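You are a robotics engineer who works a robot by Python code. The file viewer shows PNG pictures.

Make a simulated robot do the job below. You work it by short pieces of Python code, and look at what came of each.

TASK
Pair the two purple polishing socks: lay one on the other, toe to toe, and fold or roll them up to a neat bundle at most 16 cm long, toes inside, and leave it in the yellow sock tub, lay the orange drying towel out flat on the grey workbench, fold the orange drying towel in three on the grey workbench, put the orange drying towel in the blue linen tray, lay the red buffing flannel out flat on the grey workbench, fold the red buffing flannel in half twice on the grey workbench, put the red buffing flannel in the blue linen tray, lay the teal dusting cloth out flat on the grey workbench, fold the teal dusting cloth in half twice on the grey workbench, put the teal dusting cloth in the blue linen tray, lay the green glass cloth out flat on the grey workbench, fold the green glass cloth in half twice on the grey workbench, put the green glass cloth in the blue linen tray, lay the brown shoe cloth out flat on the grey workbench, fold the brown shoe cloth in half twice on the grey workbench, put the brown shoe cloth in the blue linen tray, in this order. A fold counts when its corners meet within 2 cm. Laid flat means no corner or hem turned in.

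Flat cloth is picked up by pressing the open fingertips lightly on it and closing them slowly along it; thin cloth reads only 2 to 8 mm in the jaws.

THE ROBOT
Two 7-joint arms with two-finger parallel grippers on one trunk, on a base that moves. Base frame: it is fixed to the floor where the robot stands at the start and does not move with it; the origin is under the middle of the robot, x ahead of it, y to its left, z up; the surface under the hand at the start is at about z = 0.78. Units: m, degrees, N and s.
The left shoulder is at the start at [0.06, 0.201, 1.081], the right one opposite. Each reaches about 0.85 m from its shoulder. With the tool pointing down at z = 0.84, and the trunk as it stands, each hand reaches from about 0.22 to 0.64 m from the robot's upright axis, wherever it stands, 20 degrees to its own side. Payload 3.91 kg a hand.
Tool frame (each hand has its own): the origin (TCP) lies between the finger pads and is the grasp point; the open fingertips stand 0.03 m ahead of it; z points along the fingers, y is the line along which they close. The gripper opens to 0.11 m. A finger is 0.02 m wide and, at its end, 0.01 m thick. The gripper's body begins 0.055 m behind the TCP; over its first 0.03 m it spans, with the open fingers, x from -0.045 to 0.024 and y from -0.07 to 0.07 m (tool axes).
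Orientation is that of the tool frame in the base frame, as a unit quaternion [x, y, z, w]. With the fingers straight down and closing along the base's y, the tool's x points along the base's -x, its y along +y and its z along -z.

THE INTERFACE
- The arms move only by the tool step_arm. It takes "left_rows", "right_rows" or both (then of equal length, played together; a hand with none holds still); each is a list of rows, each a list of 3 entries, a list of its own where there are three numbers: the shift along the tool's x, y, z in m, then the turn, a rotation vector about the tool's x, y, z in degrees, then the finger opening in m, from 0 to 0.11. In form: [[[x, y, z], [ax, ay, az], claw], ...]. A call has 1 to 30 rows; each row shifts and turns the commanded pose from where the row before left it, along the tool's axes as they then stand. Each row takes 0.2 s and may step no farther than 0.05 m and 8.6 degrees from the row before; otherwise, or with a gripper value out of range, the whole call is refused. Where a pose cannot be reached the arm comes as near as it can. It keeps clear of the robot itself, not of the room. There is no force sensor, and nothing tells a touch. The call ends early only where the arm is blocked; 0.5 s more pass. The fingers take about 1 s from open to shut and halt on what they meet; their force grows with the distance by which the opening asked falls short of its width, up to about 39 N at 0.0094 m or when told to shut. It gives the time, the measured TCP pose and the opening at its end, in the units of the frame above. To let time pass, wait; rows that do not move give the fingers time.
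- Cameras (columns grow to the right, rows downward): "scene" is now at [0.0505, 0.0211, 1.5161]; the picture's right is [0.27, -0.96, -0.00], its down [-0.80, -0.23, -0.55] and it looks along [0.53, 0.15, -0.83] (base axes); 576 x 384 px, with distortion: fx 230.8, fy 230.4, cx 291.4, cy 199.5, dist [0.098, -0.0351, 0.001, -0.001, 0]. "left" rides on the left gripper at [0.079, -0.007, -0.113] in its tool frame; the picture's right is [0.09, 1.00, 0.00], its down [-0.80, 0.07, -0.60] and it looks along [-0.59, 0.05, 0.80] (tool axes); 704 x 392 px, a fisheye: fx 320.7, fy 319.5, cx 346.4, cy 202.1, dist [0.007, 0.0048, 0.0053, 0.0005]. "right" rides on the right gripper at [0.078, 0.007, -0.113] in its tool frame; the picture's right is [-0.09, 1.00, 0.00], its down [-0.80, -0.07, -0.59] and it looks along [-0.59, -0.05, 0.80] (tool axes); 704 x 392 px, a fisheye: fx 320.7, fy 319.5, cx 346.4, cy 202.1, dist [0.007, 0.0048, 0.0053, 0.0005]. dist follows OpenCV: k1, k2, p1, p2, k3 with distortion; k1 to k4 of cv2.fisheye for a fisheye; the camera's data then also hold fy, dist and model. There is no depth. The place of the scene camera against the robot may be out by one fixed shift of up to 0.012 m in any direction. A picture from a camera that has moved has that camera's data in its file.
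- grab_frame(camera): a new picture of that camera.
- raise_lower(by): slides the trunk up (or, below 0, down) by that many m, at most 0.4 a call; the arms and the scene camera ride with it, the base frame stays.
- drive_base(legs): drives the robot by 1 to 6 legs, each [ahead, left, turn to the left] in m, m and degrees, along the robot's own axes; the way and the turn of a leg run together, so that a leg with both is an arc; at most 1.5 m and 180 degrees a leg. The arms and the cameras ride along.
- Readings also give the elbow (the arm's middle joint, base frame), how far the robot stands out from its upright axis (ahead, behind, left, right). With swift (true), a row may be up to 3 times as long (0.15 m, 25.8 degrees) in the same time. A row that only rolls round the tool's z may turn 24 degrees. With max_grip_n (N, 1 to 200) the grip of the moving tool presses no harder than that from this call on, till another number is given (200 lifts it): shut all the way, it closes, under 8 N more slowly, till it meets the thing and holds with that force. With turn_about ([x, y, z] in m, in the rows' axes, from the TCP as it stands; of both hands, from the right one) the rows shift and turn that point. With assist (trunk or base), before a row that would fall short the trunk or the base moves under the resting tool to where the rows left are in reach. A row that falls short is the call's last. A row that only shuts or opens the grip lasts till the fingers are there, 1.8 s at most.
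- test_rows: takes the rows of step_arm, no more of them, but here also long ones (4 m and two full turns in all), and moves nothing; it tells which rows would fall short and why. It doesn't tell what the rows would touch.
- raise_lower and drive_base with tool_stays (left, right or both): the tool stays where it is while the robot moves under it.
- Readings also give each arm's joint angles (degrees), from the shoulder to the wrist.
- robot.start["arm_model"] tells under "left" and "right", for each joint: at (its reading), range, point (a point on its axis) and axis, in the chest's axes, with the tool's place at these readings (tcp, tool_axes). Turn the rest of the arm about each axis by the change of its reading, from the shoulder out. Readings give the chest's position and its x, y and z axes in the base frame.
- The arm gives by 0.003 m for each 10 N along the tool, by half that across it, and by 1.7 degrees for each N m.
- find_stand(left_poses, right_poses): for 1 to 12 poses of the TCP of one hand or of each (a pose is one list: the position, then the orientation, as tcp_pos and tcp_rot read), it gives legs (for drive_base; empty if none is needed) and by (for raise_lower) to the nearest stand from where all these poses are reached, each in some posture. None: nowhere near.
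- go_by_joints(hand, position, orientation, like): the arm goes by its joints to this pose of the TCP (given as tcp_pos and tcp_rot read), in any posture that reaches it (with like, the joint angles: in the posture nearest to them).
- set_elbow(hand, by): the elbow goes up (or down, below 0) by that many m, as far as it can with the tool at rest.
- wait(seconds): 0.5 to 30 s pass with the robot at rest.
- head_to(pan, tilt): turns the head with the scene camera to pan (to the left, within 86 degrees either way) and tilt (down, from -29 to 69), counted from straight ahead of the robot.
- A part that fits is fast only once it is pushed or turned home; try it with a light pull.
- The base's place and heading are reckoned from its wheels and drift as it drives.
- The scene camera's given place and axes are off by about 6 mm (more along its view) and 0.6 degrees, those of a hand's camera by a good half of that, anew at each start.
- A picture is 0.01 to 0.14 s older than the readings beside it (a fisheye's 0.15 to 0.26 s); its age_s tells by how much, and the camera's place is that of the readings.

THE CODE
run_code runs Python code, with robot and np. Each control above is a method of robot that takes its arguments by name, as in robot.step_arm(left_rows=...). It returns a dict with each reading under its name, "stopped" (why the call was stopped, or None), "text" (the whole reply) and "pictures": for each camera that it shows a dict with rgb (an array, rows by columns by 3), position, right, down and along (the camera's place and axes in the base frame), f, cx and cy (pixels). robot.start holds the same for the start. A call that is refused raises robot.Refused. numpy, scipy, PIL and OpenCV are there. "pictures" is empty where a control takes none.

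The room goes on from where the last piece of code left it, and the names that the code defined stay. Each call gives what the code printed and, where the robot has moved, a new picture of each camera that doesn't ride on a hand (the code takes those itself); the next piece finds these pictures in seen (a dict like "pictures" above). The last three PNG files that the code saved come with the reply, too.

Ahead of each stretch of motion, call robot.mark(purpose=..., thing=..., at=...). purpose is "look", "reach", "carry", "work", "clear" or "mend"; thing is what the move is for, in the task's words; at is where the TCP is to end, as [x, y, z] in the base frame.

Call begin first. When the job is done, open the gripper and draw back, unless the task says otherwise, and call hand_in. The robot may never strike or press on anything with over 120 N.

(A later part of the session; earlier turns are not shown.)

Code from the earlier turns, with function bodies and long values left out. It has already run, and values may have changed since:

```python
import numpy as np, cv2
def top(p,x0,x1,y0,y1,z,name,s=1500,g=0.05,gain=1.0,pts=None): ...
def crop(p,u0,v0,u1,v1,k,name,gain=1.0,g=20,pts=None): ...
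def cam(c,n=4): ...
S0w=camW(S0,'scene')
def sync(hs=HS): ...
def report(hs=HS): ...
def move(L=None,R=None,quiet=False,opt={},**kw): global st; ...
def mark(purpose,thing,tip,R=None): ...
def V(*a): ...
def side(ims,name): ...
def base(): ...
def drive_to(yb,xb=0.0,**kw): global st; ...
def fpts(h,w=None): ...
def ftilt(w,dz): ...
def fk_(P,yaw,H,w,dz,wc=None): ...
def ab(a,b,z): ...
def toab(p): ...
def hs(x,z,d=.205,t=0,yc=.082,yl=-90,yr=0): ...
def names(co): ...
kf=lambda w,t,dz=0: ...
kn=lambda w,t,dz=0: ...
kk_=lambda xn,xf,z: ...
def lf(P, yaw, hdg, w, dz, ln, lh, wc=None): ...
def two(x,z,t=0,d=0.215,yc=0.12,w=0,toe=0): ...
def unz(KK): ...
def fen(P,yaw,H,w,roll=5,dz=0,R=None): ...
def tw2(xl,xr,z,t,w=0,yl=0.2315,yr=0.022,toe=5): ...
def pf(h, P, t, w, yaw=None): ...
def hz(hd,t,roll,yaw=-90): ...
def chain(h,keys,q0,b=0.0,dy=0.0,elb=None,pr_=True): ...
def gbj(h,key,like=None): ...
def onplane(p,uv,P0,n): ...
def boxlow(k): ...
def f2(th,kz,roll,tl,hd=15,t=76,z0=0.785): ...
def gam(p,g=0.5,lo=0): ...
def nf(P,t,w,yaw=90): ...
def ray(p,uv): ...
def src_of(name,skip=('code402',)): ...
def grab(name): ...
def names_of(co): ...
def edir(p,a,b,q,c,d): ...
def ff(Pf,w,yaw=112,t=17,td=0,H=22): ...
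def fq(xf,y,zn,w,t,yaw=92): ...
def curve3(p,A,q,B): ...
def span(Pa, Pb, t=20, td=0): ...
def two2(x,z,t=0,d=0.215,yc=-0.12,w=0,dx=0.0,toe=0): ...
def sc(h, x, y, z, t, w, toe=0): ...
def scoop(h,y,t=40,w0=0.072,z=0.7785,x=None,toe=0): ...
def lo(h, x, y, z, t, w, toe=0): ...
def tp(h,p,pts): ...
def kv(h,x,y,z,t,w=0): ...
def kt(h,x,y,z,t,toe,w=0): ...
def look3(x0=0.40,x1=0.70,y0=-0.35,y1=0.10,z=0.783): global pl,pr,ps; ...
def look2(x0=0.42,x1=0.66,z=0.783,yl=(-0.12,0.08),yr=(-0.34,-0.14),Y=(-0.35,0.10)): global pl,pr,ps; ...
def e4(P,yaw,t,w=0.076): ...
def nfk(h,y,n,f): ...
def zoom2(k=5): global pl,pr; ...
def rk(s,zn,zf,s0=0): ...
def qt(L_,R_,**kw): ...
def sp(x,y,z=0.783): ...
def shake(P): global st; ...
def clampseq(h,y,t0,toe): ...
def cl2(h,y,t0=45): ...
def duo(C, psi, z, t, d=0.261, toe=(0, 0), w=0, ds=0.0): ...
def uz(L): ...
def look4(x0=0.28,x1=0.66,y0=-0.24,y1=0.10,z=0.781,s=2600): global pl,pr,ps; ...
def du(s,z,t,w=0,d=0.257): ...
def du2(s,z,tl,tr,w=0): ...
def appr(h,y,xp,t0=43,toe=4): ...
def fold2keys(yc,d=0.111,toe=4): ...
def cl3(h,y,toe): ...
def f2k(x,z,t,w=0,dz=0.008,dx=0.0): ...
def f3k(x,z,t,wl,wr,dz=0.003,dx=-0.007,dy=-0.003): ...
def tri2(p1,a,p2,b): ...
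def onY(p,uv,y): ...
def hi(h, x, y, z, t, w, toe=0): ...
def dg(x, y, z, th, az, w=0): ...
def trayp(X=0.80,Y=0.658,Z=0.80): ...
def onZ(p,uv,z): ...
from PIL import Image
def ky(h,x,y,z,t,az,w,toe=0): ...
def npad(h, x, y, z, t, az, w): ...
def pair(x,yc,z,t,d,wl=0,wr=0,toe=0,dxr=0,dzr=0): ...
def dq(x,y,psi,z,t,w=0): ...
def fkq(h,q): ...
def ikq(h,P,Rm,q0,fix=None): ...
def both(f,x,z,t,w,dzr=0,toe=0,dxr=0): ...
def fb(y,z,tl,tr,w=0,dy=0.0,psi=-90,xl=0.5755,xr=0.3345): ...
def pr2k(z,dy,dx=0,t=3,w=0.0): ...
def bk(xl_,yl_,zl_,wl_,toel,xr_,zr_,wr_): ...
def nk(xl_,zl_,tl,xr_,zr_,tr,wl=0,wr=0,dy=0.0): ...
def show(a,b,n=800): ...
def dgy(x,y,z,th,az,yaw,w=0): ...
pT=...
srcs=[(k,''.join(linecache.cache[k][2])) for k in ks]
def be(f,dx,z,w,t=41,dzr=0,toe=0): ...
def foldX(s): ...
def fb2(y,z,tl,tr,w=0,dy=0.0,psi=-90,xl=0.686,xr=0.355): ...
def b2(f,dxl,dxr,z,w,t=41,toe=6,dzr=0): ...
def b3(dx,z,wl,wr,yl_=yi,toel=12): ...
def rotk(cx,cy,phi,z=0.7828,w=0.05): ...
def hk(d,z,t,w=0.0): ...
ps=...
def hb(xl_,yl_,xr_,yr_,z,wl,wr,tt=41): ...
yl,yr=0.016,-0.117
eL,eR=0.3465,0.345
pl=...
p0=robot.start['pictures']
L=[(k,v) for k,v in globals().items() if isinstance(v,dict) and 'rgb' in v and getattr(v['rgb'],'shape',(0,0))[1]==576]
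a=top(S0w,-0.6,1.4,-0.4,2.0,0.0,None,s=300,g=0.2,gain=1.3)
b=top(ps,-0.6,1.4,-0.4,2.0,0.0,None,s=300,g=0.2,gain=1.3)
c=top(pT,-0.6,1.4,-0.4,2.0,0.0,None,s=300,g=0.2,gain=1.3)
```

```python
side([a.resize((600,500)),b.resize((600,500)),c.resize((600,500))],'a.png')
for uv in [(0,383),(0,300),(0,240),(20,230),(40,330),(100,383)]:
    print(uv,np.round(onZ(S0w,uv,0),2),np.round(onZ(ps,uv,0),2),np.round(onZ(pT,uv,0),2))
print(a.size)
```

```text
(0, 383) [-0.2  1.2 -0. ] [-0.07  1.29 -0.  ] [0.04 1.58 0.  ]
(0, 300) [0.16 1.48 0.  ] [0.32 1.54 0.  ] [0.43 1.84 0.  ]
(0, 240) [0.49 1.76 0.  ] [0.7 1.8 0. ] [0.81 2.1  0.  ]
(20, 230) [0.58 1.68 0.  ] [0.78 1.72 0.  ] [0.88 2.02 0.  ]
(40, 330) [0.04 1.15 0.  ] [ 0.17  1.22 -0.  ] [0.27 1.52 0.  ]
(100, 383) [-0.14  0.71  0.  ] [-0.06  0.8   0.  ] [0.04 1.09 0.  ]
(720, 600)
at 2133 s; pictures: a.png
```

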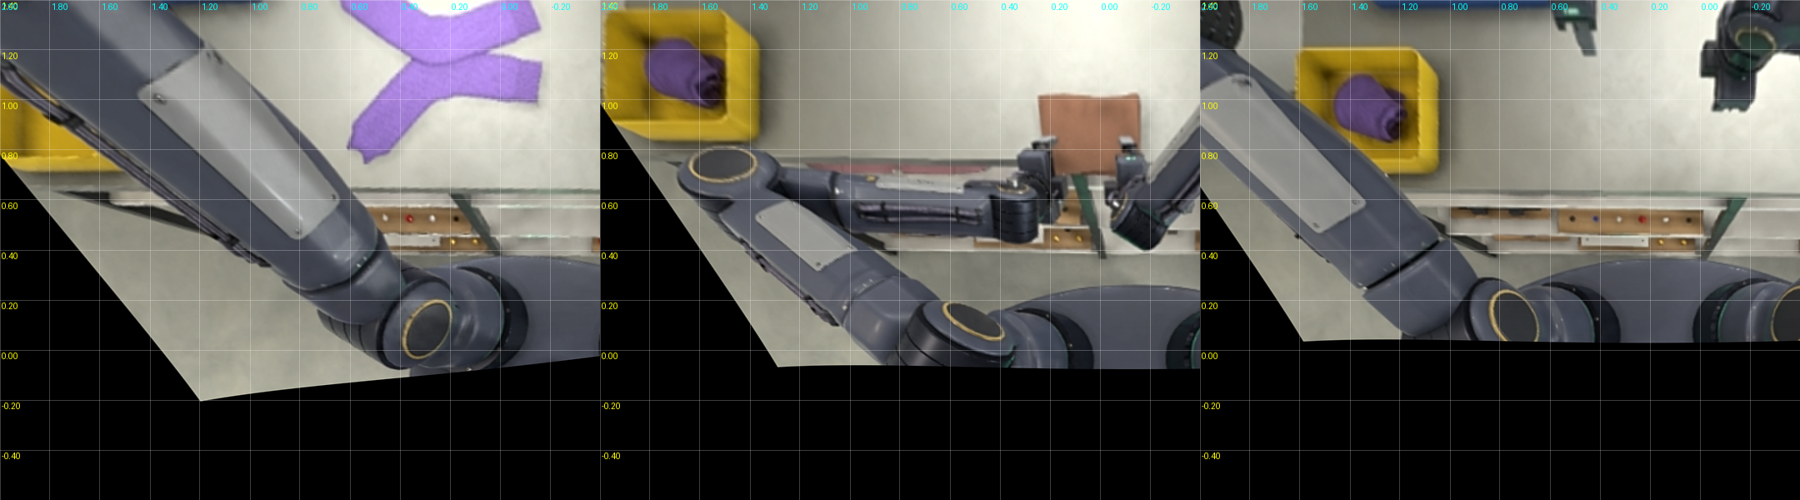

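```python
yr=-0.102
seq=[(-0.03,.736,.088,.100),(-0.012,.741,.083,.094),(-0.011,.755,.066,.078),(-0.0125,.766,.05,.062),(-0.012,.777,.036,.046),(-0.009,.788,.022,.03)]
KL=[lo('l',eL+dx,yl,z,41,wl,6) for dx,z,wl,wr in seq]
KR=[lo('r',eR+dx,(-0.11 if i==0 else yr),z,41,wr,6) for i,(dx,z,wl,wr) in enumerate(seq)]
ok,txt=qt(KL,KR); print(ok,txt[:600])
if ok:
    mark('reach','brown shoe cloth',KL[-1][0],KL[-1][1])
    move(KL,KR,v=0.04)
    robot.wait(seconds=0.5)
    pl=cam('left'); pr=cam('right')
    side([crop(gam(pl,0.7),270,90,450,250,4,None),crop(gam(pr,0.6),260,90,440,250,4,None)],'a.png')
```

```text
True test 8 every row is in reach

t 2135.7 rows 12
left tip [0.3493 0.0163 0.7956] err mm [3.5 0.3 0.4] deg 0.6 w 0.022 q [49.8, 77.4, 51.2, 133.5, -153.6, 68.7, 7.7] elb [0.17 0.34 1.06]
right tip [ 0.3455 -0.1002  0.7986] err mm [-1.9  1.8  0.8] deg 0.2 w 0.0294 q [-7.9, 70.5, 26.7, 121.7, -136.3, 65.9, 50.1] elb [ 0.29 -0.32  1.2 ]
at 2136 s; pictures: scene, a.png
```

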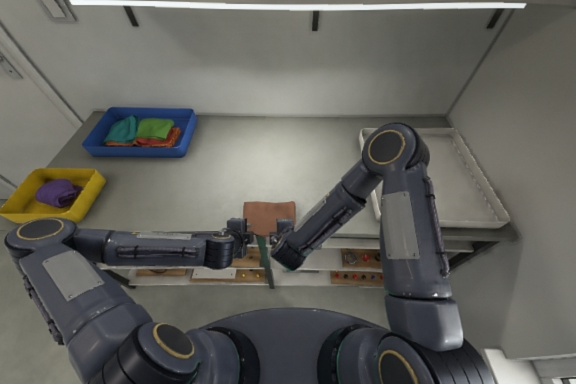

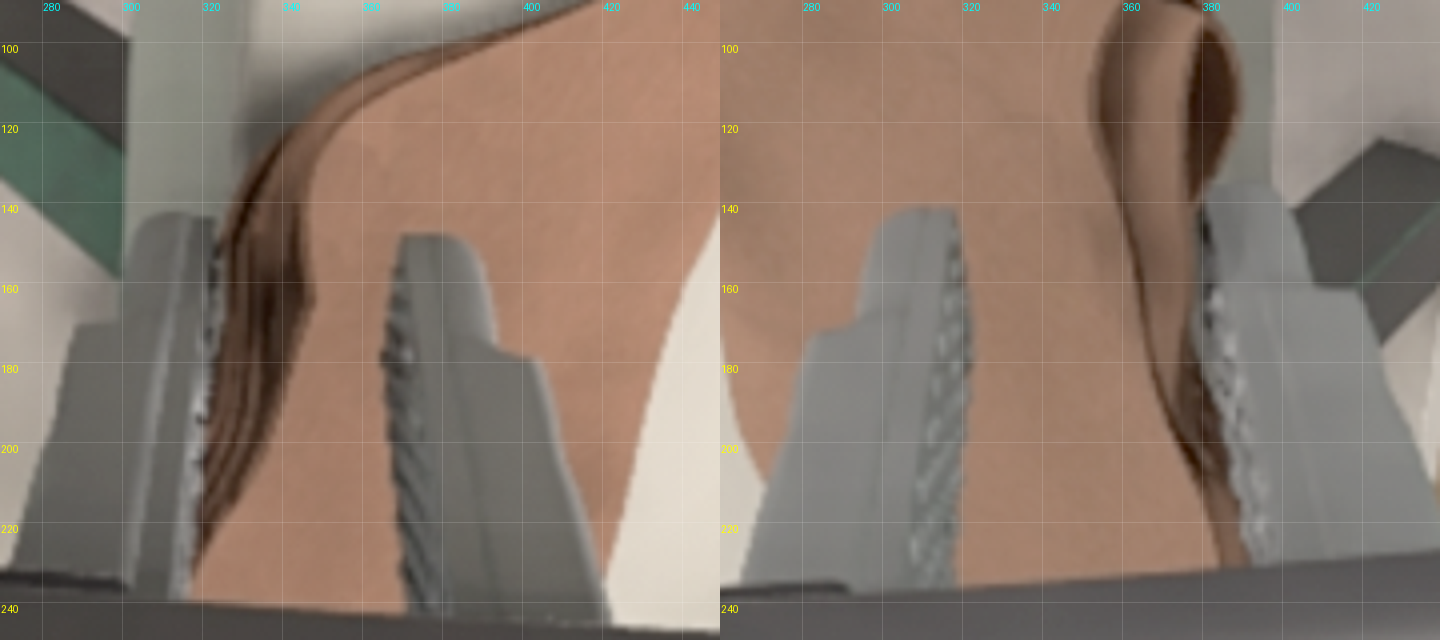

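```python
KL=[lo('l',eL-0.0085,yl,0.790,41,0.01,6),lo('l',eL-0.008,yl,0.792,41,0.0,6)]
KR=[lo('r',eR-0.008,yr,0.790,41,0.014,6),lo('r',eR-0.007,yr,0.792,41,0.0,6)]
ok,txt=qt(KL,KR); print(ok,txt[:300])
if ok:
    move(KL,KR,v=0.02)
    st=robot.wait(seconds=0.7)
    print(st['left_width'],st['right_width'])
    pl=cam('left'); pr=cam('right')
    side([crop(gam(pl,0.7),270,90,450,250,4,None),crop(gam(pr,0.6),260,90,440,250,4,None)],'a.png')
```

```text
True test 4 every row is in reach

t 2137.5 rows 4
left tip [0.34   0.0169 0.7918] err mm [ 1.5  0.9 -0.2] deg 0.8 w 0.0057 q [50.3, 78.0, 50.3, 134.5, -155.0, 69.5, 8.4] elb [0.17 0.34 1.06]
right tip [ 0.3381 -0.1024  0.7954] err mm [ 0.1 -0.4  3.4] deg 0.9 w 0.0047 q [-8.3, 71.9, 26.3, 122.6, -137.7, 68.1, 52.1] elb [ 0.29 -0.32  1.19]
0.0057 0.0047
at 2138 s; pictures: scene, a.png
```

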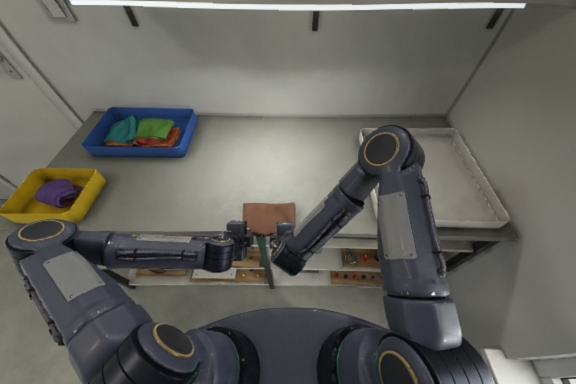

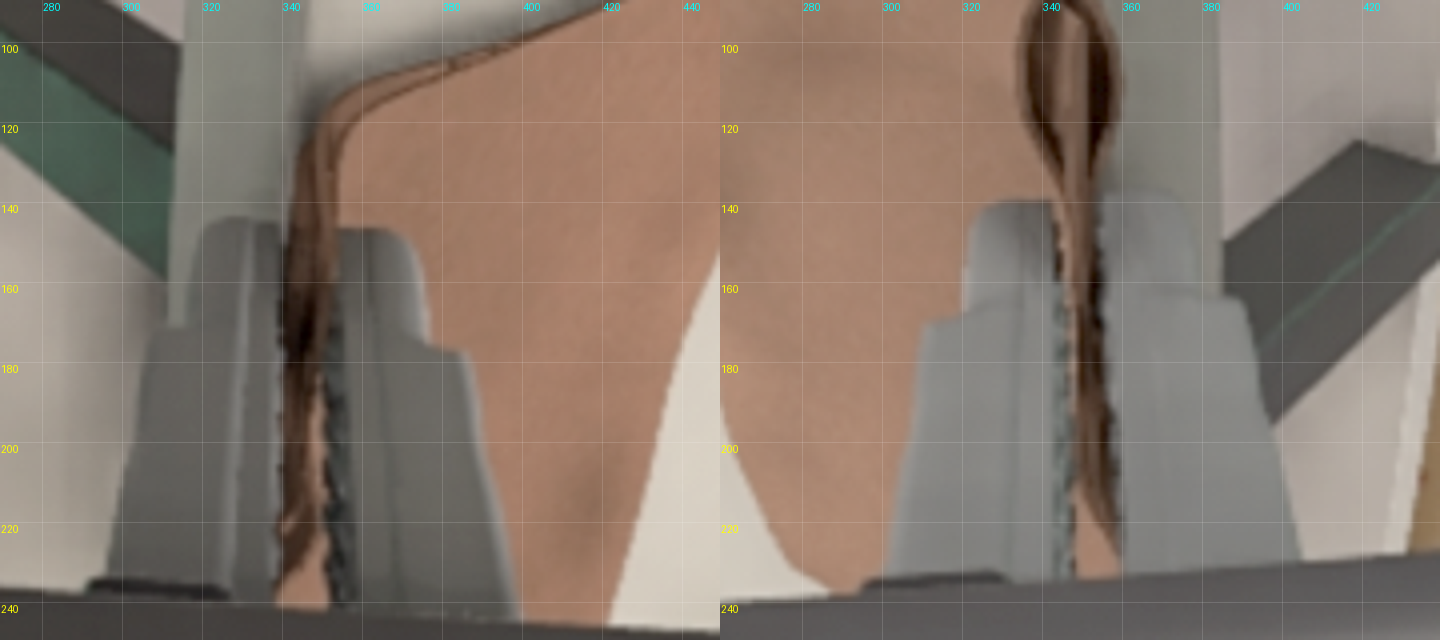

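```python
print(np.round(base(),4)); report()
d_=yl-yr+0.0005; yc0=(yl+yr)/2; print(d_,yc0)
bx,by,bh=base()
def sh(L,dx,dy): return [[(k[0]+V(dx,dy,0),k[1],k[2]) for k in kp] for kp in L]
LIFT=[pair(0.348,yc0,0.825,41,d_,toe=6),pair(0.38,yc0,0.885,44,d_,toe=6),pair(0.42,yc0-0.01,0.945,48,d_,toe=6),pair(0.50,yc0-0.04,1.01,52,d_,toe=6)]
LAY=[pair(0.75,0.61,1.0,55,d_,toe=6),pair(0.865,0.606,0.96,56,d_,toe=6),pair(0.86,0.606,0.93,52,d_,toe=6),pair(0.83,0.606,0.895,44,d_,toe=6),pair(0.80,0.606,0.865,36,d_,toe=6),pair(0.78,0.606,0.835,30,d_,toe=6,dzr=0.015)]
for yb in (0.54,0.58,0.606):
    L=LIFT+sh(LAY,bx-0.006,by-yb)
    ok,txt=qt(*uz(L)); print(yb,ok,txt[:500])
```

```text
[-0.096  -0.1312  0.9   ]
left tip [0.34   0.0169 0.7919] err mm [ 1.5  0.9 -0.1] deg 0.8 w 0.0057 q [50.2, 78.0, 50.4, 134.5, -155.0, 69.5, 8.4] elb [0.17 0.34 1.06]
right tip [ 0.3381 -0.1024  0.7954] err mm [ 0.1 -0.4  3.4] deg 0.9 w 0.0047 q [-8.3, 71.9, 26.3, 122.6, -137.7, 68.1, 52.1] elb [ 0.29 -0.32  1.19]
0.1185 -0.043
0.54 True test 20 every row is in reach

0.58 True test 20 every row is in reach

0.606 True test 20 every row is in reach
at 2138 s; pictures: scene
```

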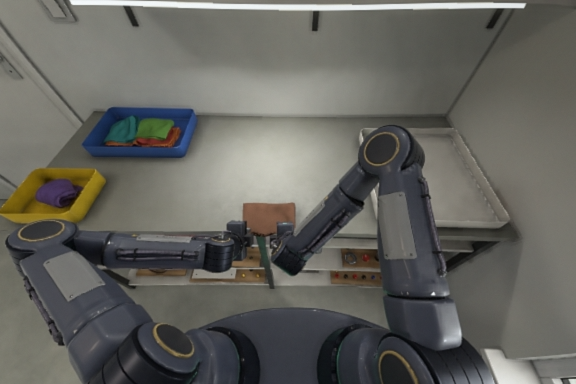

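```python
d_=0.117
LIFT=[pair(0.348,yc0,0.825,41,d_,toe=6),pair(0.38,yc0,0.885,44,d_,toe=6),pair(0.42,yc0-0.008,0.945,48,d_,toe=6),pair(0.50,yc0-0.03,1.01,52,d_,toe=6)]
KL,KR=uz(LIFT)
ok,txt=qt(KL,KR); print(ok,txt[:300])
if ok:
    mark('carry','brown shoe cloth',KL[-1][0],KL[-1][1])
    move(KL,KR,v=0.08)
    st=robot.wait(seconds=0.5)
    ps=cam('scene'); pl=cam('left'); pr=cam('right')
    side([Image.fromarray(gam(pl,0.8)['rgb'].astype(np.uint8)),Image.fromarray(gam(pr,0.7)['rgb'].astype(np.uint8))],'c.png')
    crop(ps,200,90,380,260,5,'a.png',gain=1.3)
```

```text
True test 9 every row is in reach

t 2142.5 rows 19
left tip [ 0.5035 -0.0158  1.0079] err mm [ 3.5 -1.3 -2.1] deg 0.6 w 0.0041 q [35.0, 58.3, 72.8, 110.8, -122.0, 61.5, -10.2] elb [0.2  0.29 1.19]
right tip [ 0.4986 -0.1296  1.0093] err mm [-1.4  1.9 -0.7] deg 0.3 w 0.0043 q [-3.5, 43.0, 32.8, 106.1, -113.5, 47.1, 15.6] elb [ 0.2  -0.4   1.32]
at 2143 s; pictures: scene, c.png, a.png
```

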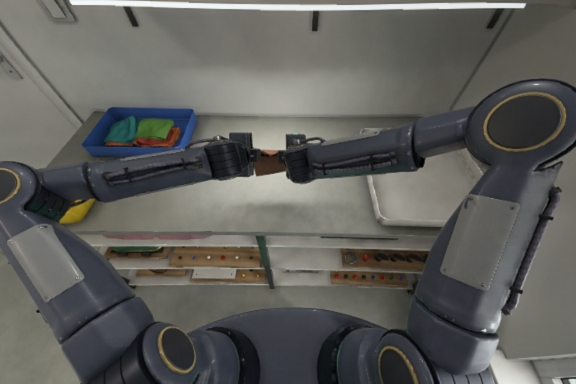

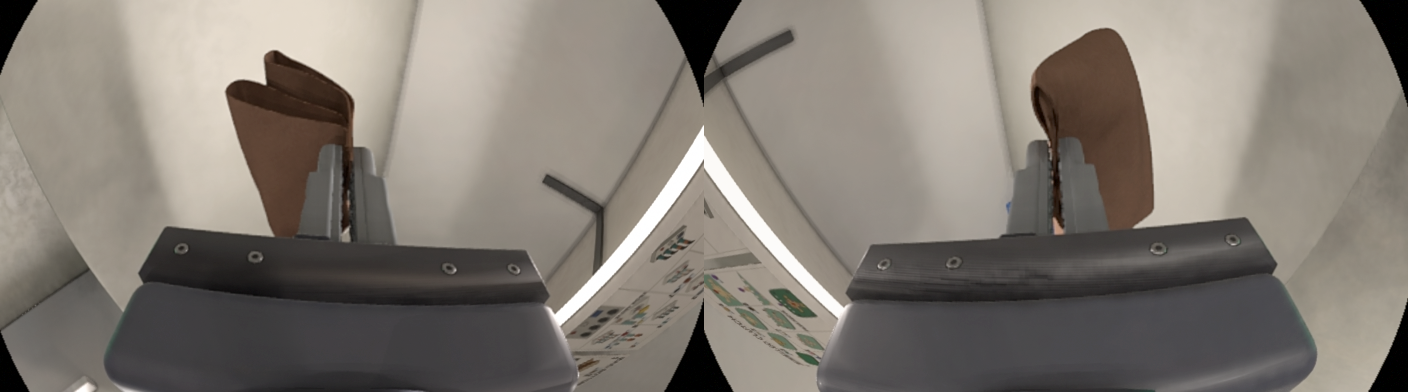

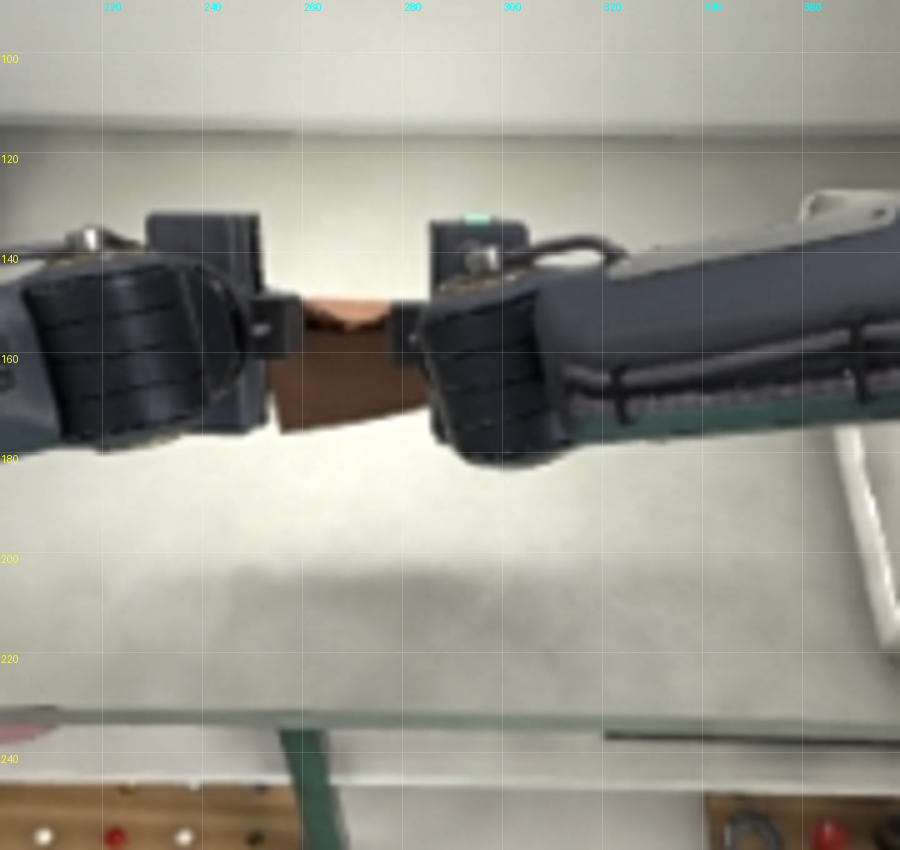

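```python
def onS(p,uv,c,r):
    o=np.array(p['position']); d=onZ(p,uv,o[2]-0.1)-o; d/=np.linalg.norm(d)
    b=d@(o-c); q=b*b-((o-c)@(o-c)-r*r); t=-b+np.sqrt(max(q,0)); return o+t*d
cl=V(0.5035,-0.0158+0.02,1.008); cr=V(0.4986,-0.1296-0.03,1.009)
for uv in [(229,86),(268,52)]: print('L',np.round(onS(pl,uv,cl,0.135),3))
for uv in [(1108-704,30),(1152-704,210)]: print('R',np.round(onS(pr,uv,cr,0.135),3))
print(np.round(tri2(ps,(255.5,176),pl,(229,86))[0],3) if isinstance(tri2(ps,(255.5,176),pl,(229,86)),tuple) else tri2(ps,(255.5,176),pl,(229,86)))
top(ps,0.62,1.02,0.30,0.76,0.83,'a.png',s=1800,gain=1.4)
psT0=ps
mark('carry','brown shoe cloth',V(0.60,0.67,1.01),KL[-1][1])
drive_to(0.56,xb=0.004); sync()
st=robot.wait(seconds=0.5)
ps=cam('scene'); pl=cam('left'); pr=cam('right')
side([Image.fromarray(gam(pl,0.8)['rgb'].astype(np.uint8)),Image.fromarray(gam(pr,0.7)['rgb'].astype(np.uint8))],'c.png')
top(ps,0.62,1.02,0.30,0.76,0.83,'b.png',s=1800,gain=1.4)
```

```text
L [ 0.521 -0.016  0.876]
L [0.555 0.008 0.883]
R [ 0.569 -0.163  0.894]
R [ 0.483 -0.048  0.935]
[ 0.51  -0.008  0.889]
stopped None t 2147.6 base [0.0074 0.5442 1.1   ]
left tip [0.6012 0.6616 1.0072] err mm [ 3.7 -1.  -1.8] deg 0.6 w 0.0041 q [35.0, 58.2, 72.8, 110.8, -121.9, 61.5, -10.3] elb [0.29 0.97 1.19]
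right tip [0.596  0.5458 1.0098] err mm [-0.9  1.3 -0.3] deg 0.3 w 0.0043 q [-3.4, 42.9, 32.8, 106.1, -113.5, 47.0, 15.5] elb [0.3  0.27 1.32]
at 2148 s; pictures: scene, a.png, c.png, b.png
```

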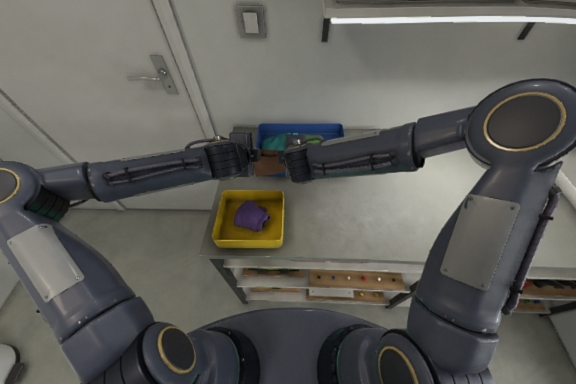

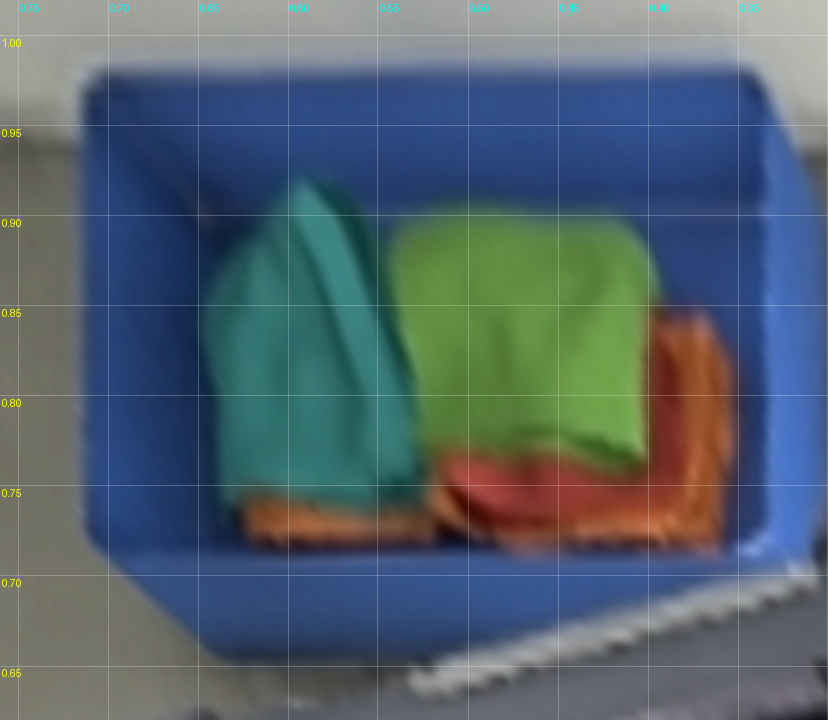

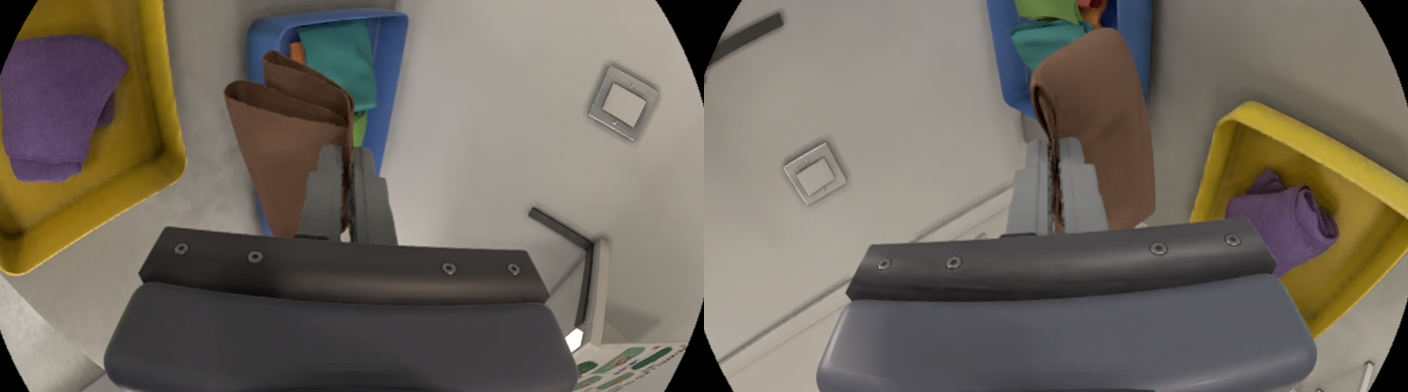

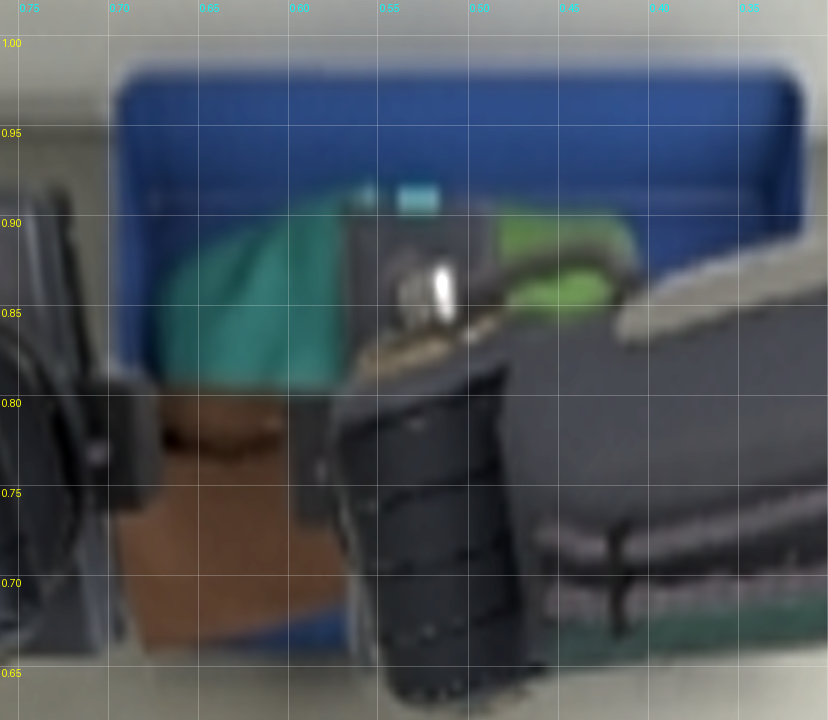

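```python
side([top(gam(pl,0.8),0.66,1.02,0.42,0.76,0.84,None,s=2000,g=0.02),top(gam(pr,0.8),0.66,1.02,0.42,0.76,0.84,None,s=2000,g=0.02)],'a.png')
side([crop(gam(pl,0.8),230,0,430,200,4,None),crop(gam(pr,0.8),260,0,460,200,4,None)],'b.png')
top(ps,0.62,1.02,0.28,0.76,0.84,'c.png',s=1800,gain=1.4,g=0.02)
```

```text
at 2148 s; pictures: a.png, b.png, c.png
```

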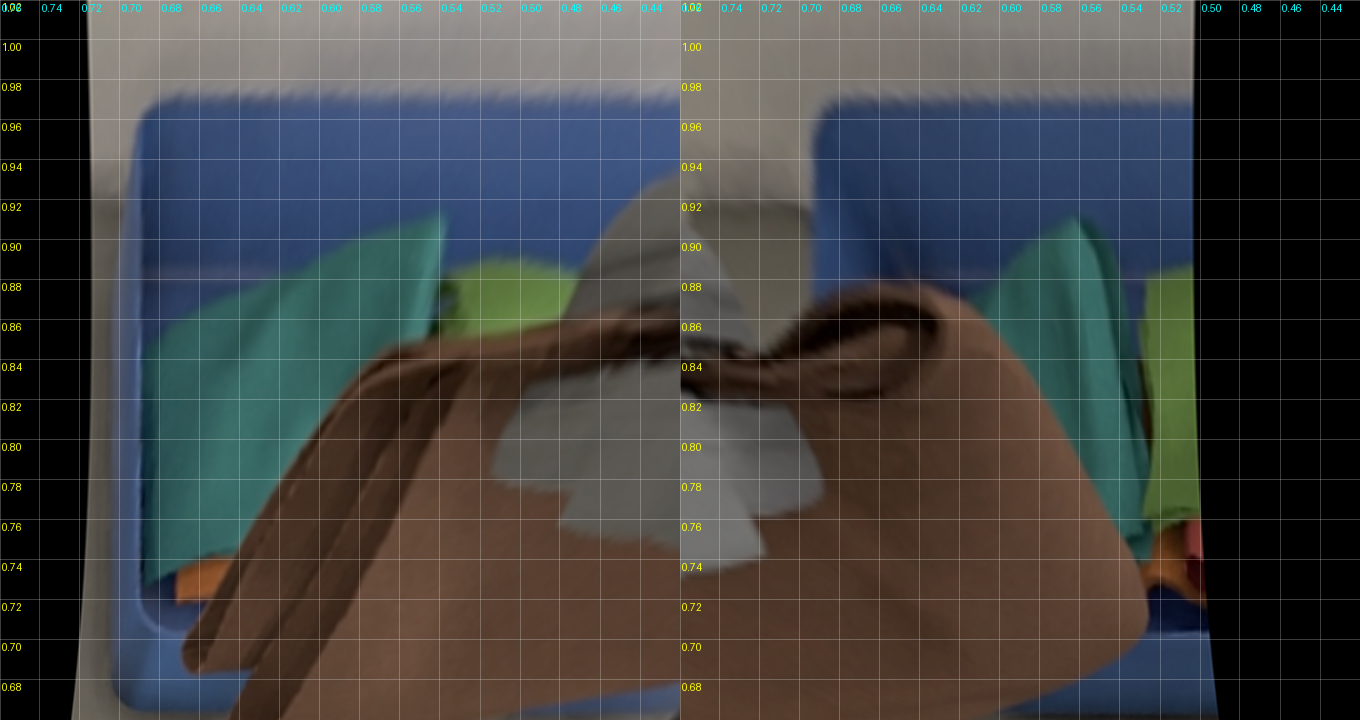

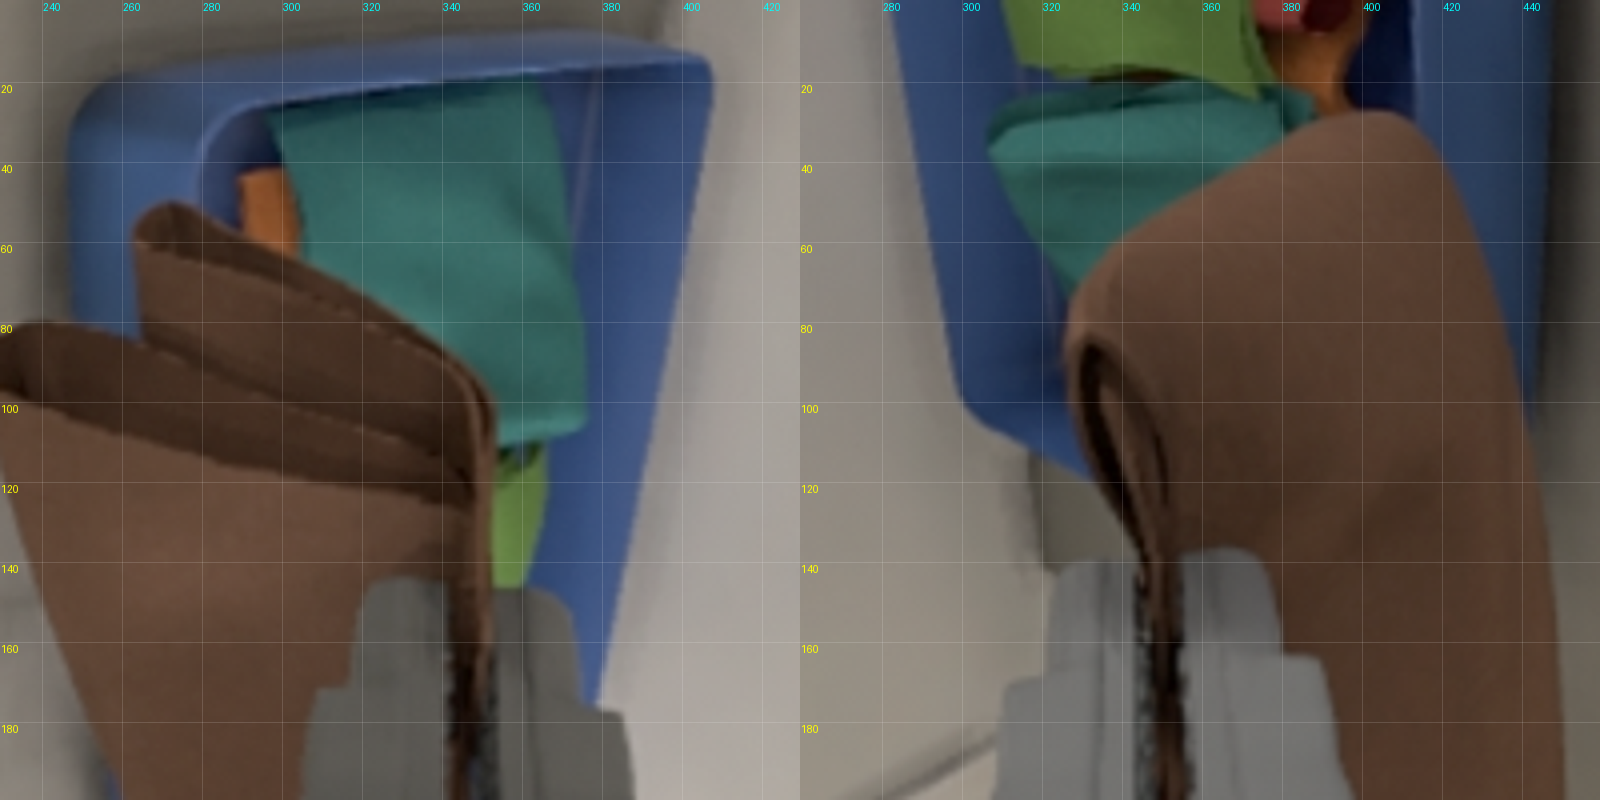

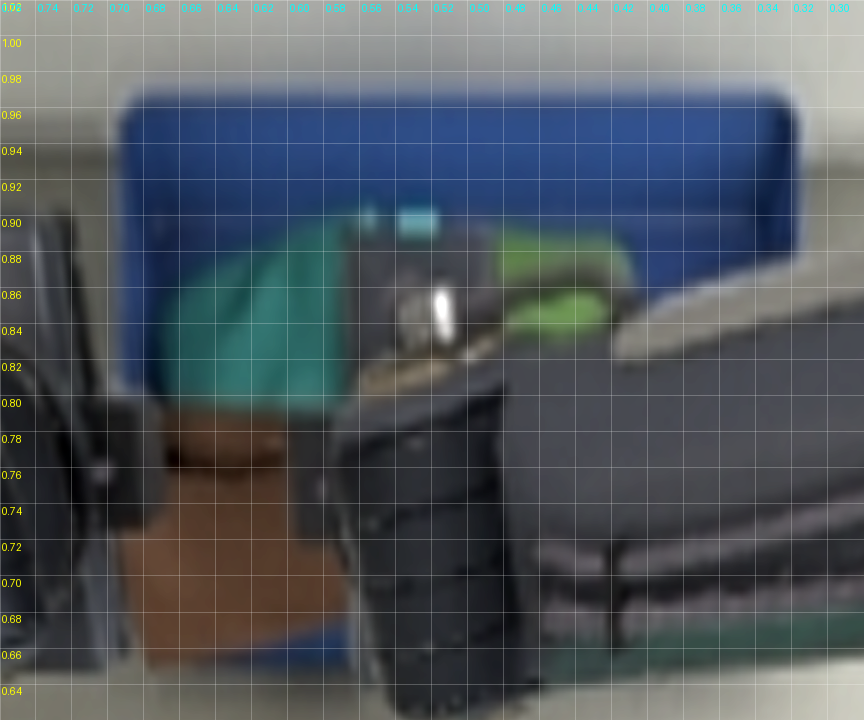

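```python
print(tri2(pl,(375,104),pr,(307,35)))
L=[pair(0.74,0.588,1.015,55,d_,toe=6),pair(0.872,0.577,1.0,58,d_,toe=6)]
rest=[pair(0.872,0.577,0.97,57,d_,toe=6),pair(0.858,0.577,0.94,52,d_,toe=6),pair(0.835,0.577,0.905,45,d_,toe=6),pair(0.785,0.577,0.84,30,d_,toe=6,dzr=0.02)]
ok,txt=qt(*uz(L+rest)); print(ok,txt[:400])
if ok:
    KL,KR=uz(L)
    mark('carry','brown shoe cloth',KL[-1][0],KL[-1][1])
    move(KL,KR,v=0.09)
    st=robot.wait(seconds=0.8)
    ps=cam('scene'); pl=cam('left'); pr=cam('right')
    side([Image.fromarray(gam(pl,0.8)['rgb'].astype(np.uint8)),Image.fromarray(gam(pr,0.7)['rgb'].astype(np.uint8))],'c.png')
    side([crop(gam(pl,0.7),150,0,390,240,3,None),crop(gam(pr,0.7),310,0,550,240,3,None)],'b.png')
```

```text
(array([0.8864, 0.5535, 0.853 ]), 0.0001)
True test 14 every row is in reach

t 2152.7 rows 17
left tip [0.8734 0.6355 1.0004] err mm [1.4 0.  0.4] deg 0.2 w 0.0041 q [5.1, 81.9, 65.5, 35.2, -110.0, 38.6, -54.3] elb [0.39 0.8  1.12]
right tip [0.8731 0.5184 1.0007] err mm [ 1.1 -0.1  0.7] deg 0.2 w 0.0043 q [-4.6, 76.8, 33.5, 33.5, -86.9, 31.4, -44.8] elb [0.4  0.35 1.16]
at 2154 s; pictures: scene, c.png, b.png
```

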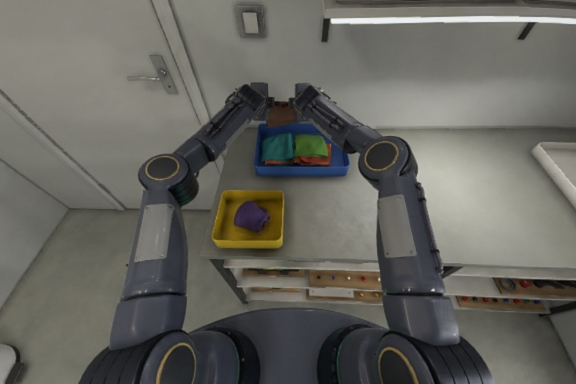

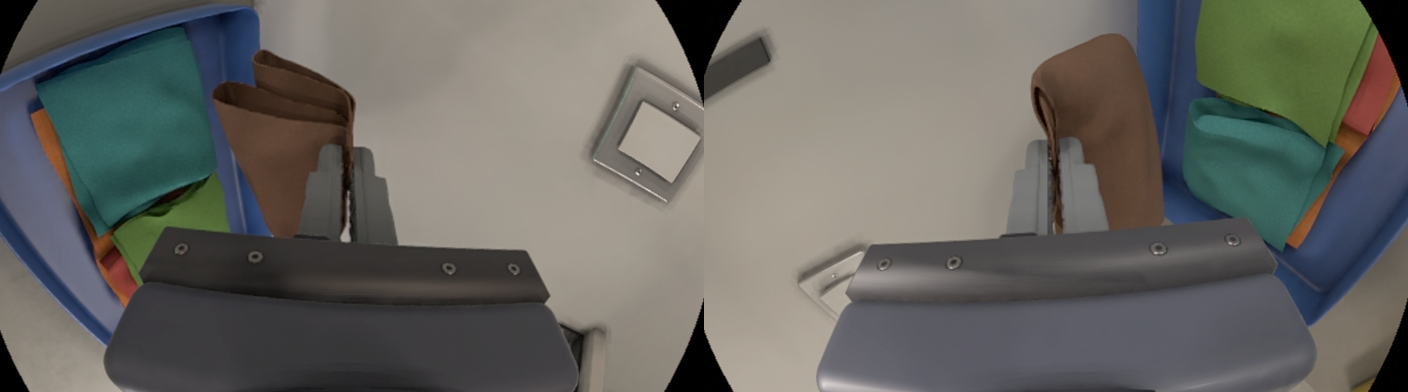

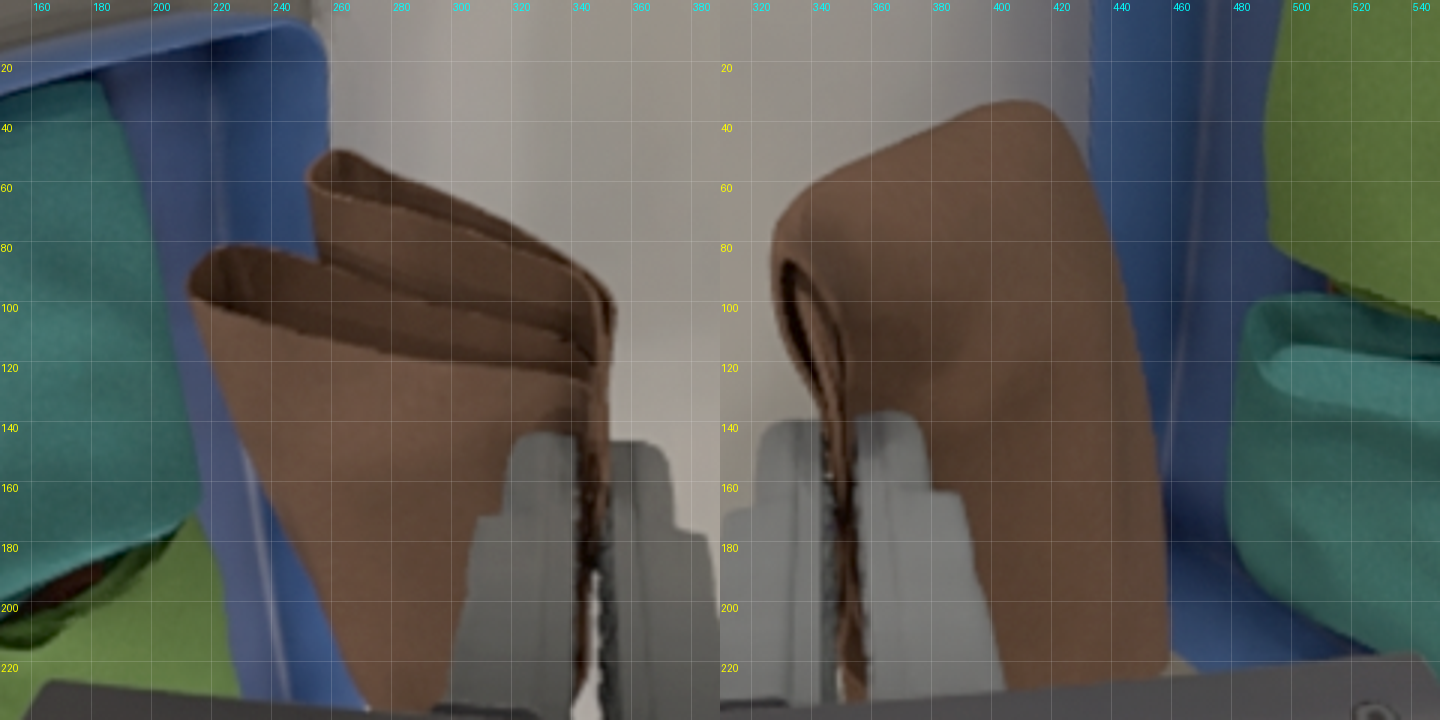

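```python
crop(ps,240,85,360,185,8,'a.png',gain=1.4)
side([crop(gam(pl,0.7),10,10,250,270,3,None),crop(gam(pr,0.7),450,10,690,270,3,None)],'b.png')
cl=V(0.8734,0.6355+0.02,1.0004); cr=V(0.8731,0.5184-0.03,1.0007)
for uv in [(214,94),(255,54)]: print('L',np.round(onS(pl,uv,cl,0.135),3))
for uv in [(412,34)]: print('R',np.round(onS(pr,uv,cr,0.135),3))
print(tri2(pl,(213,96),pr,(459,216)))
print(np.round(pl['position'],3),np.round(pr['position'],3))
```

```text
L [0.892 0.633 0.869]
L [0.93  0.656 0.878]
R [0.948 0.49  0.889]
(array([0.8777, 0.641 , 0.8885]), 0.0009)
[0.753 0.731 1.068] [0.757 0.429 1.069]
at 2154 s; pictures: a.png, b.png
```

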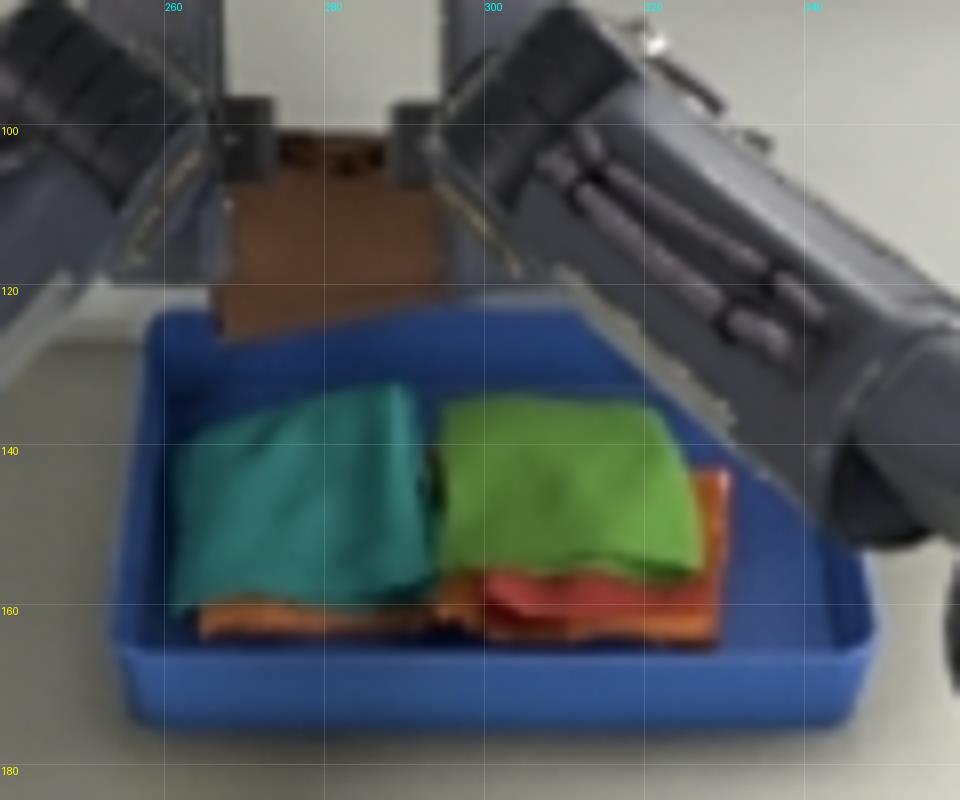

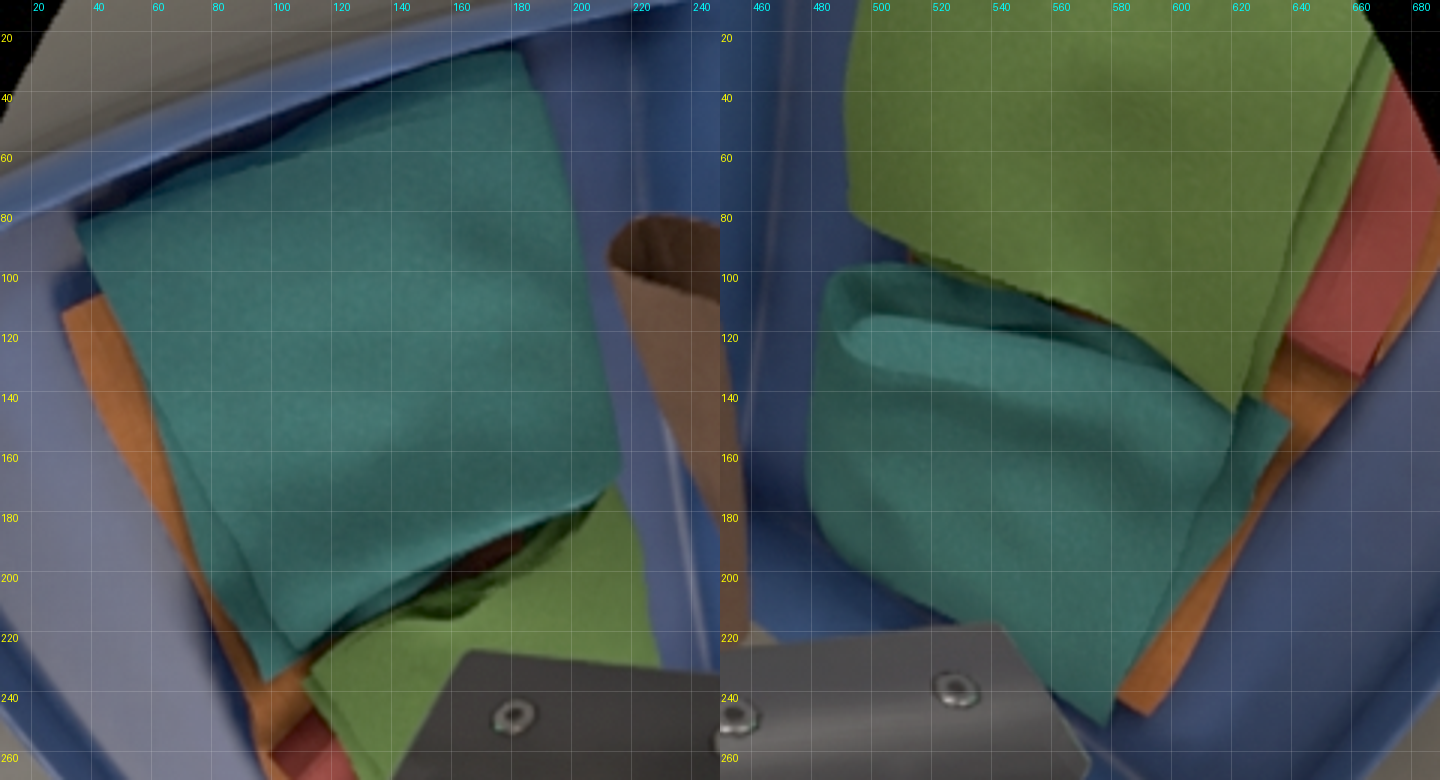

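```python
for n,a_,b_ in [('teal near-left',(35,85),(578,251)),('teal near-right',(98,236),(639,152)),('towel near-left',(30,114),(593,248)),('green near-left',(111,236),(621,147)),('teal far ridge',(215,168),(490,122)),('green far-left',(213,172),(494,81))]:
    print(n,tri2(pl,a_,pr,b_))
print('brown lower-left',tri2(ps,(267.5,127),pl,(213,94)))
print('teal far-left',tri2(ps,(262,139),pl,(183,27)))
```

```text
teal near-left (array([0.7762, 0.674 , 0.7938]), 0.0001)
teal near-right (array([0.7692, 0.5353, 0.8154]), 0.0)
towel near-left (array([0.7644, 0.6561, 0.7962]), 0.0007)
green near-left (array([0.7808, 0.5347, 0.8262]), 0.0038)
teal far ridge (array([0.8876, 0.5566, 0.8564]), 0.0029)
green far-left (array([0.9036, 0.5307, 0.8302]), 0.0014)
brown lower-left (array([0.8779, 0.6423, 0.8871]), 0.0007)
teal far-left (array([0.9149, 0.677 , 0.7942]), 0.0025)
at 2154 s; pictures: none, as the robot has not moved
```

```python
def pr2(xl,zl,xr,zr,t,wl=0,wr=0,yL=0.636,d=0.117):
    dy=np.sqrt(d*d-(xl-xr)**2-(zl-zr)**2)
    return [kt('l',xl,yL,zl,t,6,wl),kt('r',xr,yL-dy,zr,t,6,wr)]
L=[pr2(0.886,0.972,0.868,0.972,58),pr2(0.884,0.942,0.864,0.946,56),pr2(0.862,0.92,0.848,0.926,52),pr2(0.838,0.897,0.83,0.906,47)]
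rest=[pr2(0.812,0.868,0.808,0.882,42),pr2(0.795,0.842,0.793,0.861,38),pr2(0.786,0.824,0.786,0.847,36)]
ok,txt=qt(*uz(L+rest)); print(ok,txt[:400])
if ok:
    KL,KR=uz(L)
    mark('carry','brown shoe cloth',rest[-1][0][0],rest[-1][0][1])
    move(KL,KR,v=0.05)
    st=robot.wait(seconds=0.5)
    ps=cam('scene'); pl=cam('left'); pr=cam('right')
    side([Image.fromarray(gam(pl,0.7)['rgb'].astype(np.uint8)),Image.fromarray(gam(pr,0.7)['rgb'].astype(np.uint8))],'c.png')
    side([crop(gam(pl,0.7),190,0,430,240,3,None),crop(gam(pr,0.7),270,0,510,240,3,None)],'b.png')
```

```text
True test 9 every row is in reach

t 2156.7 rows 14
left tip [0.8392 0.6368 0.8974] err mm [1.2 0.8 0.4] deg 0.3 w 0.0041 q [9.3, 86.3, 63.9, 40.4, -108.0, 42.8, -52.7] elb [0.39 0.81 1.08]
right tip [0.8305 0.5209 0.9066] err mm [0.5 1.2 0.6] deg 0.4 w 0.0043 q [-1.3, 78.6, 33.4, 41.6, -85.3, 34.9, -42.0] elb [0.4  0.33 1.15]
at 2157 s; pictures: scene, c.png, b.png
```

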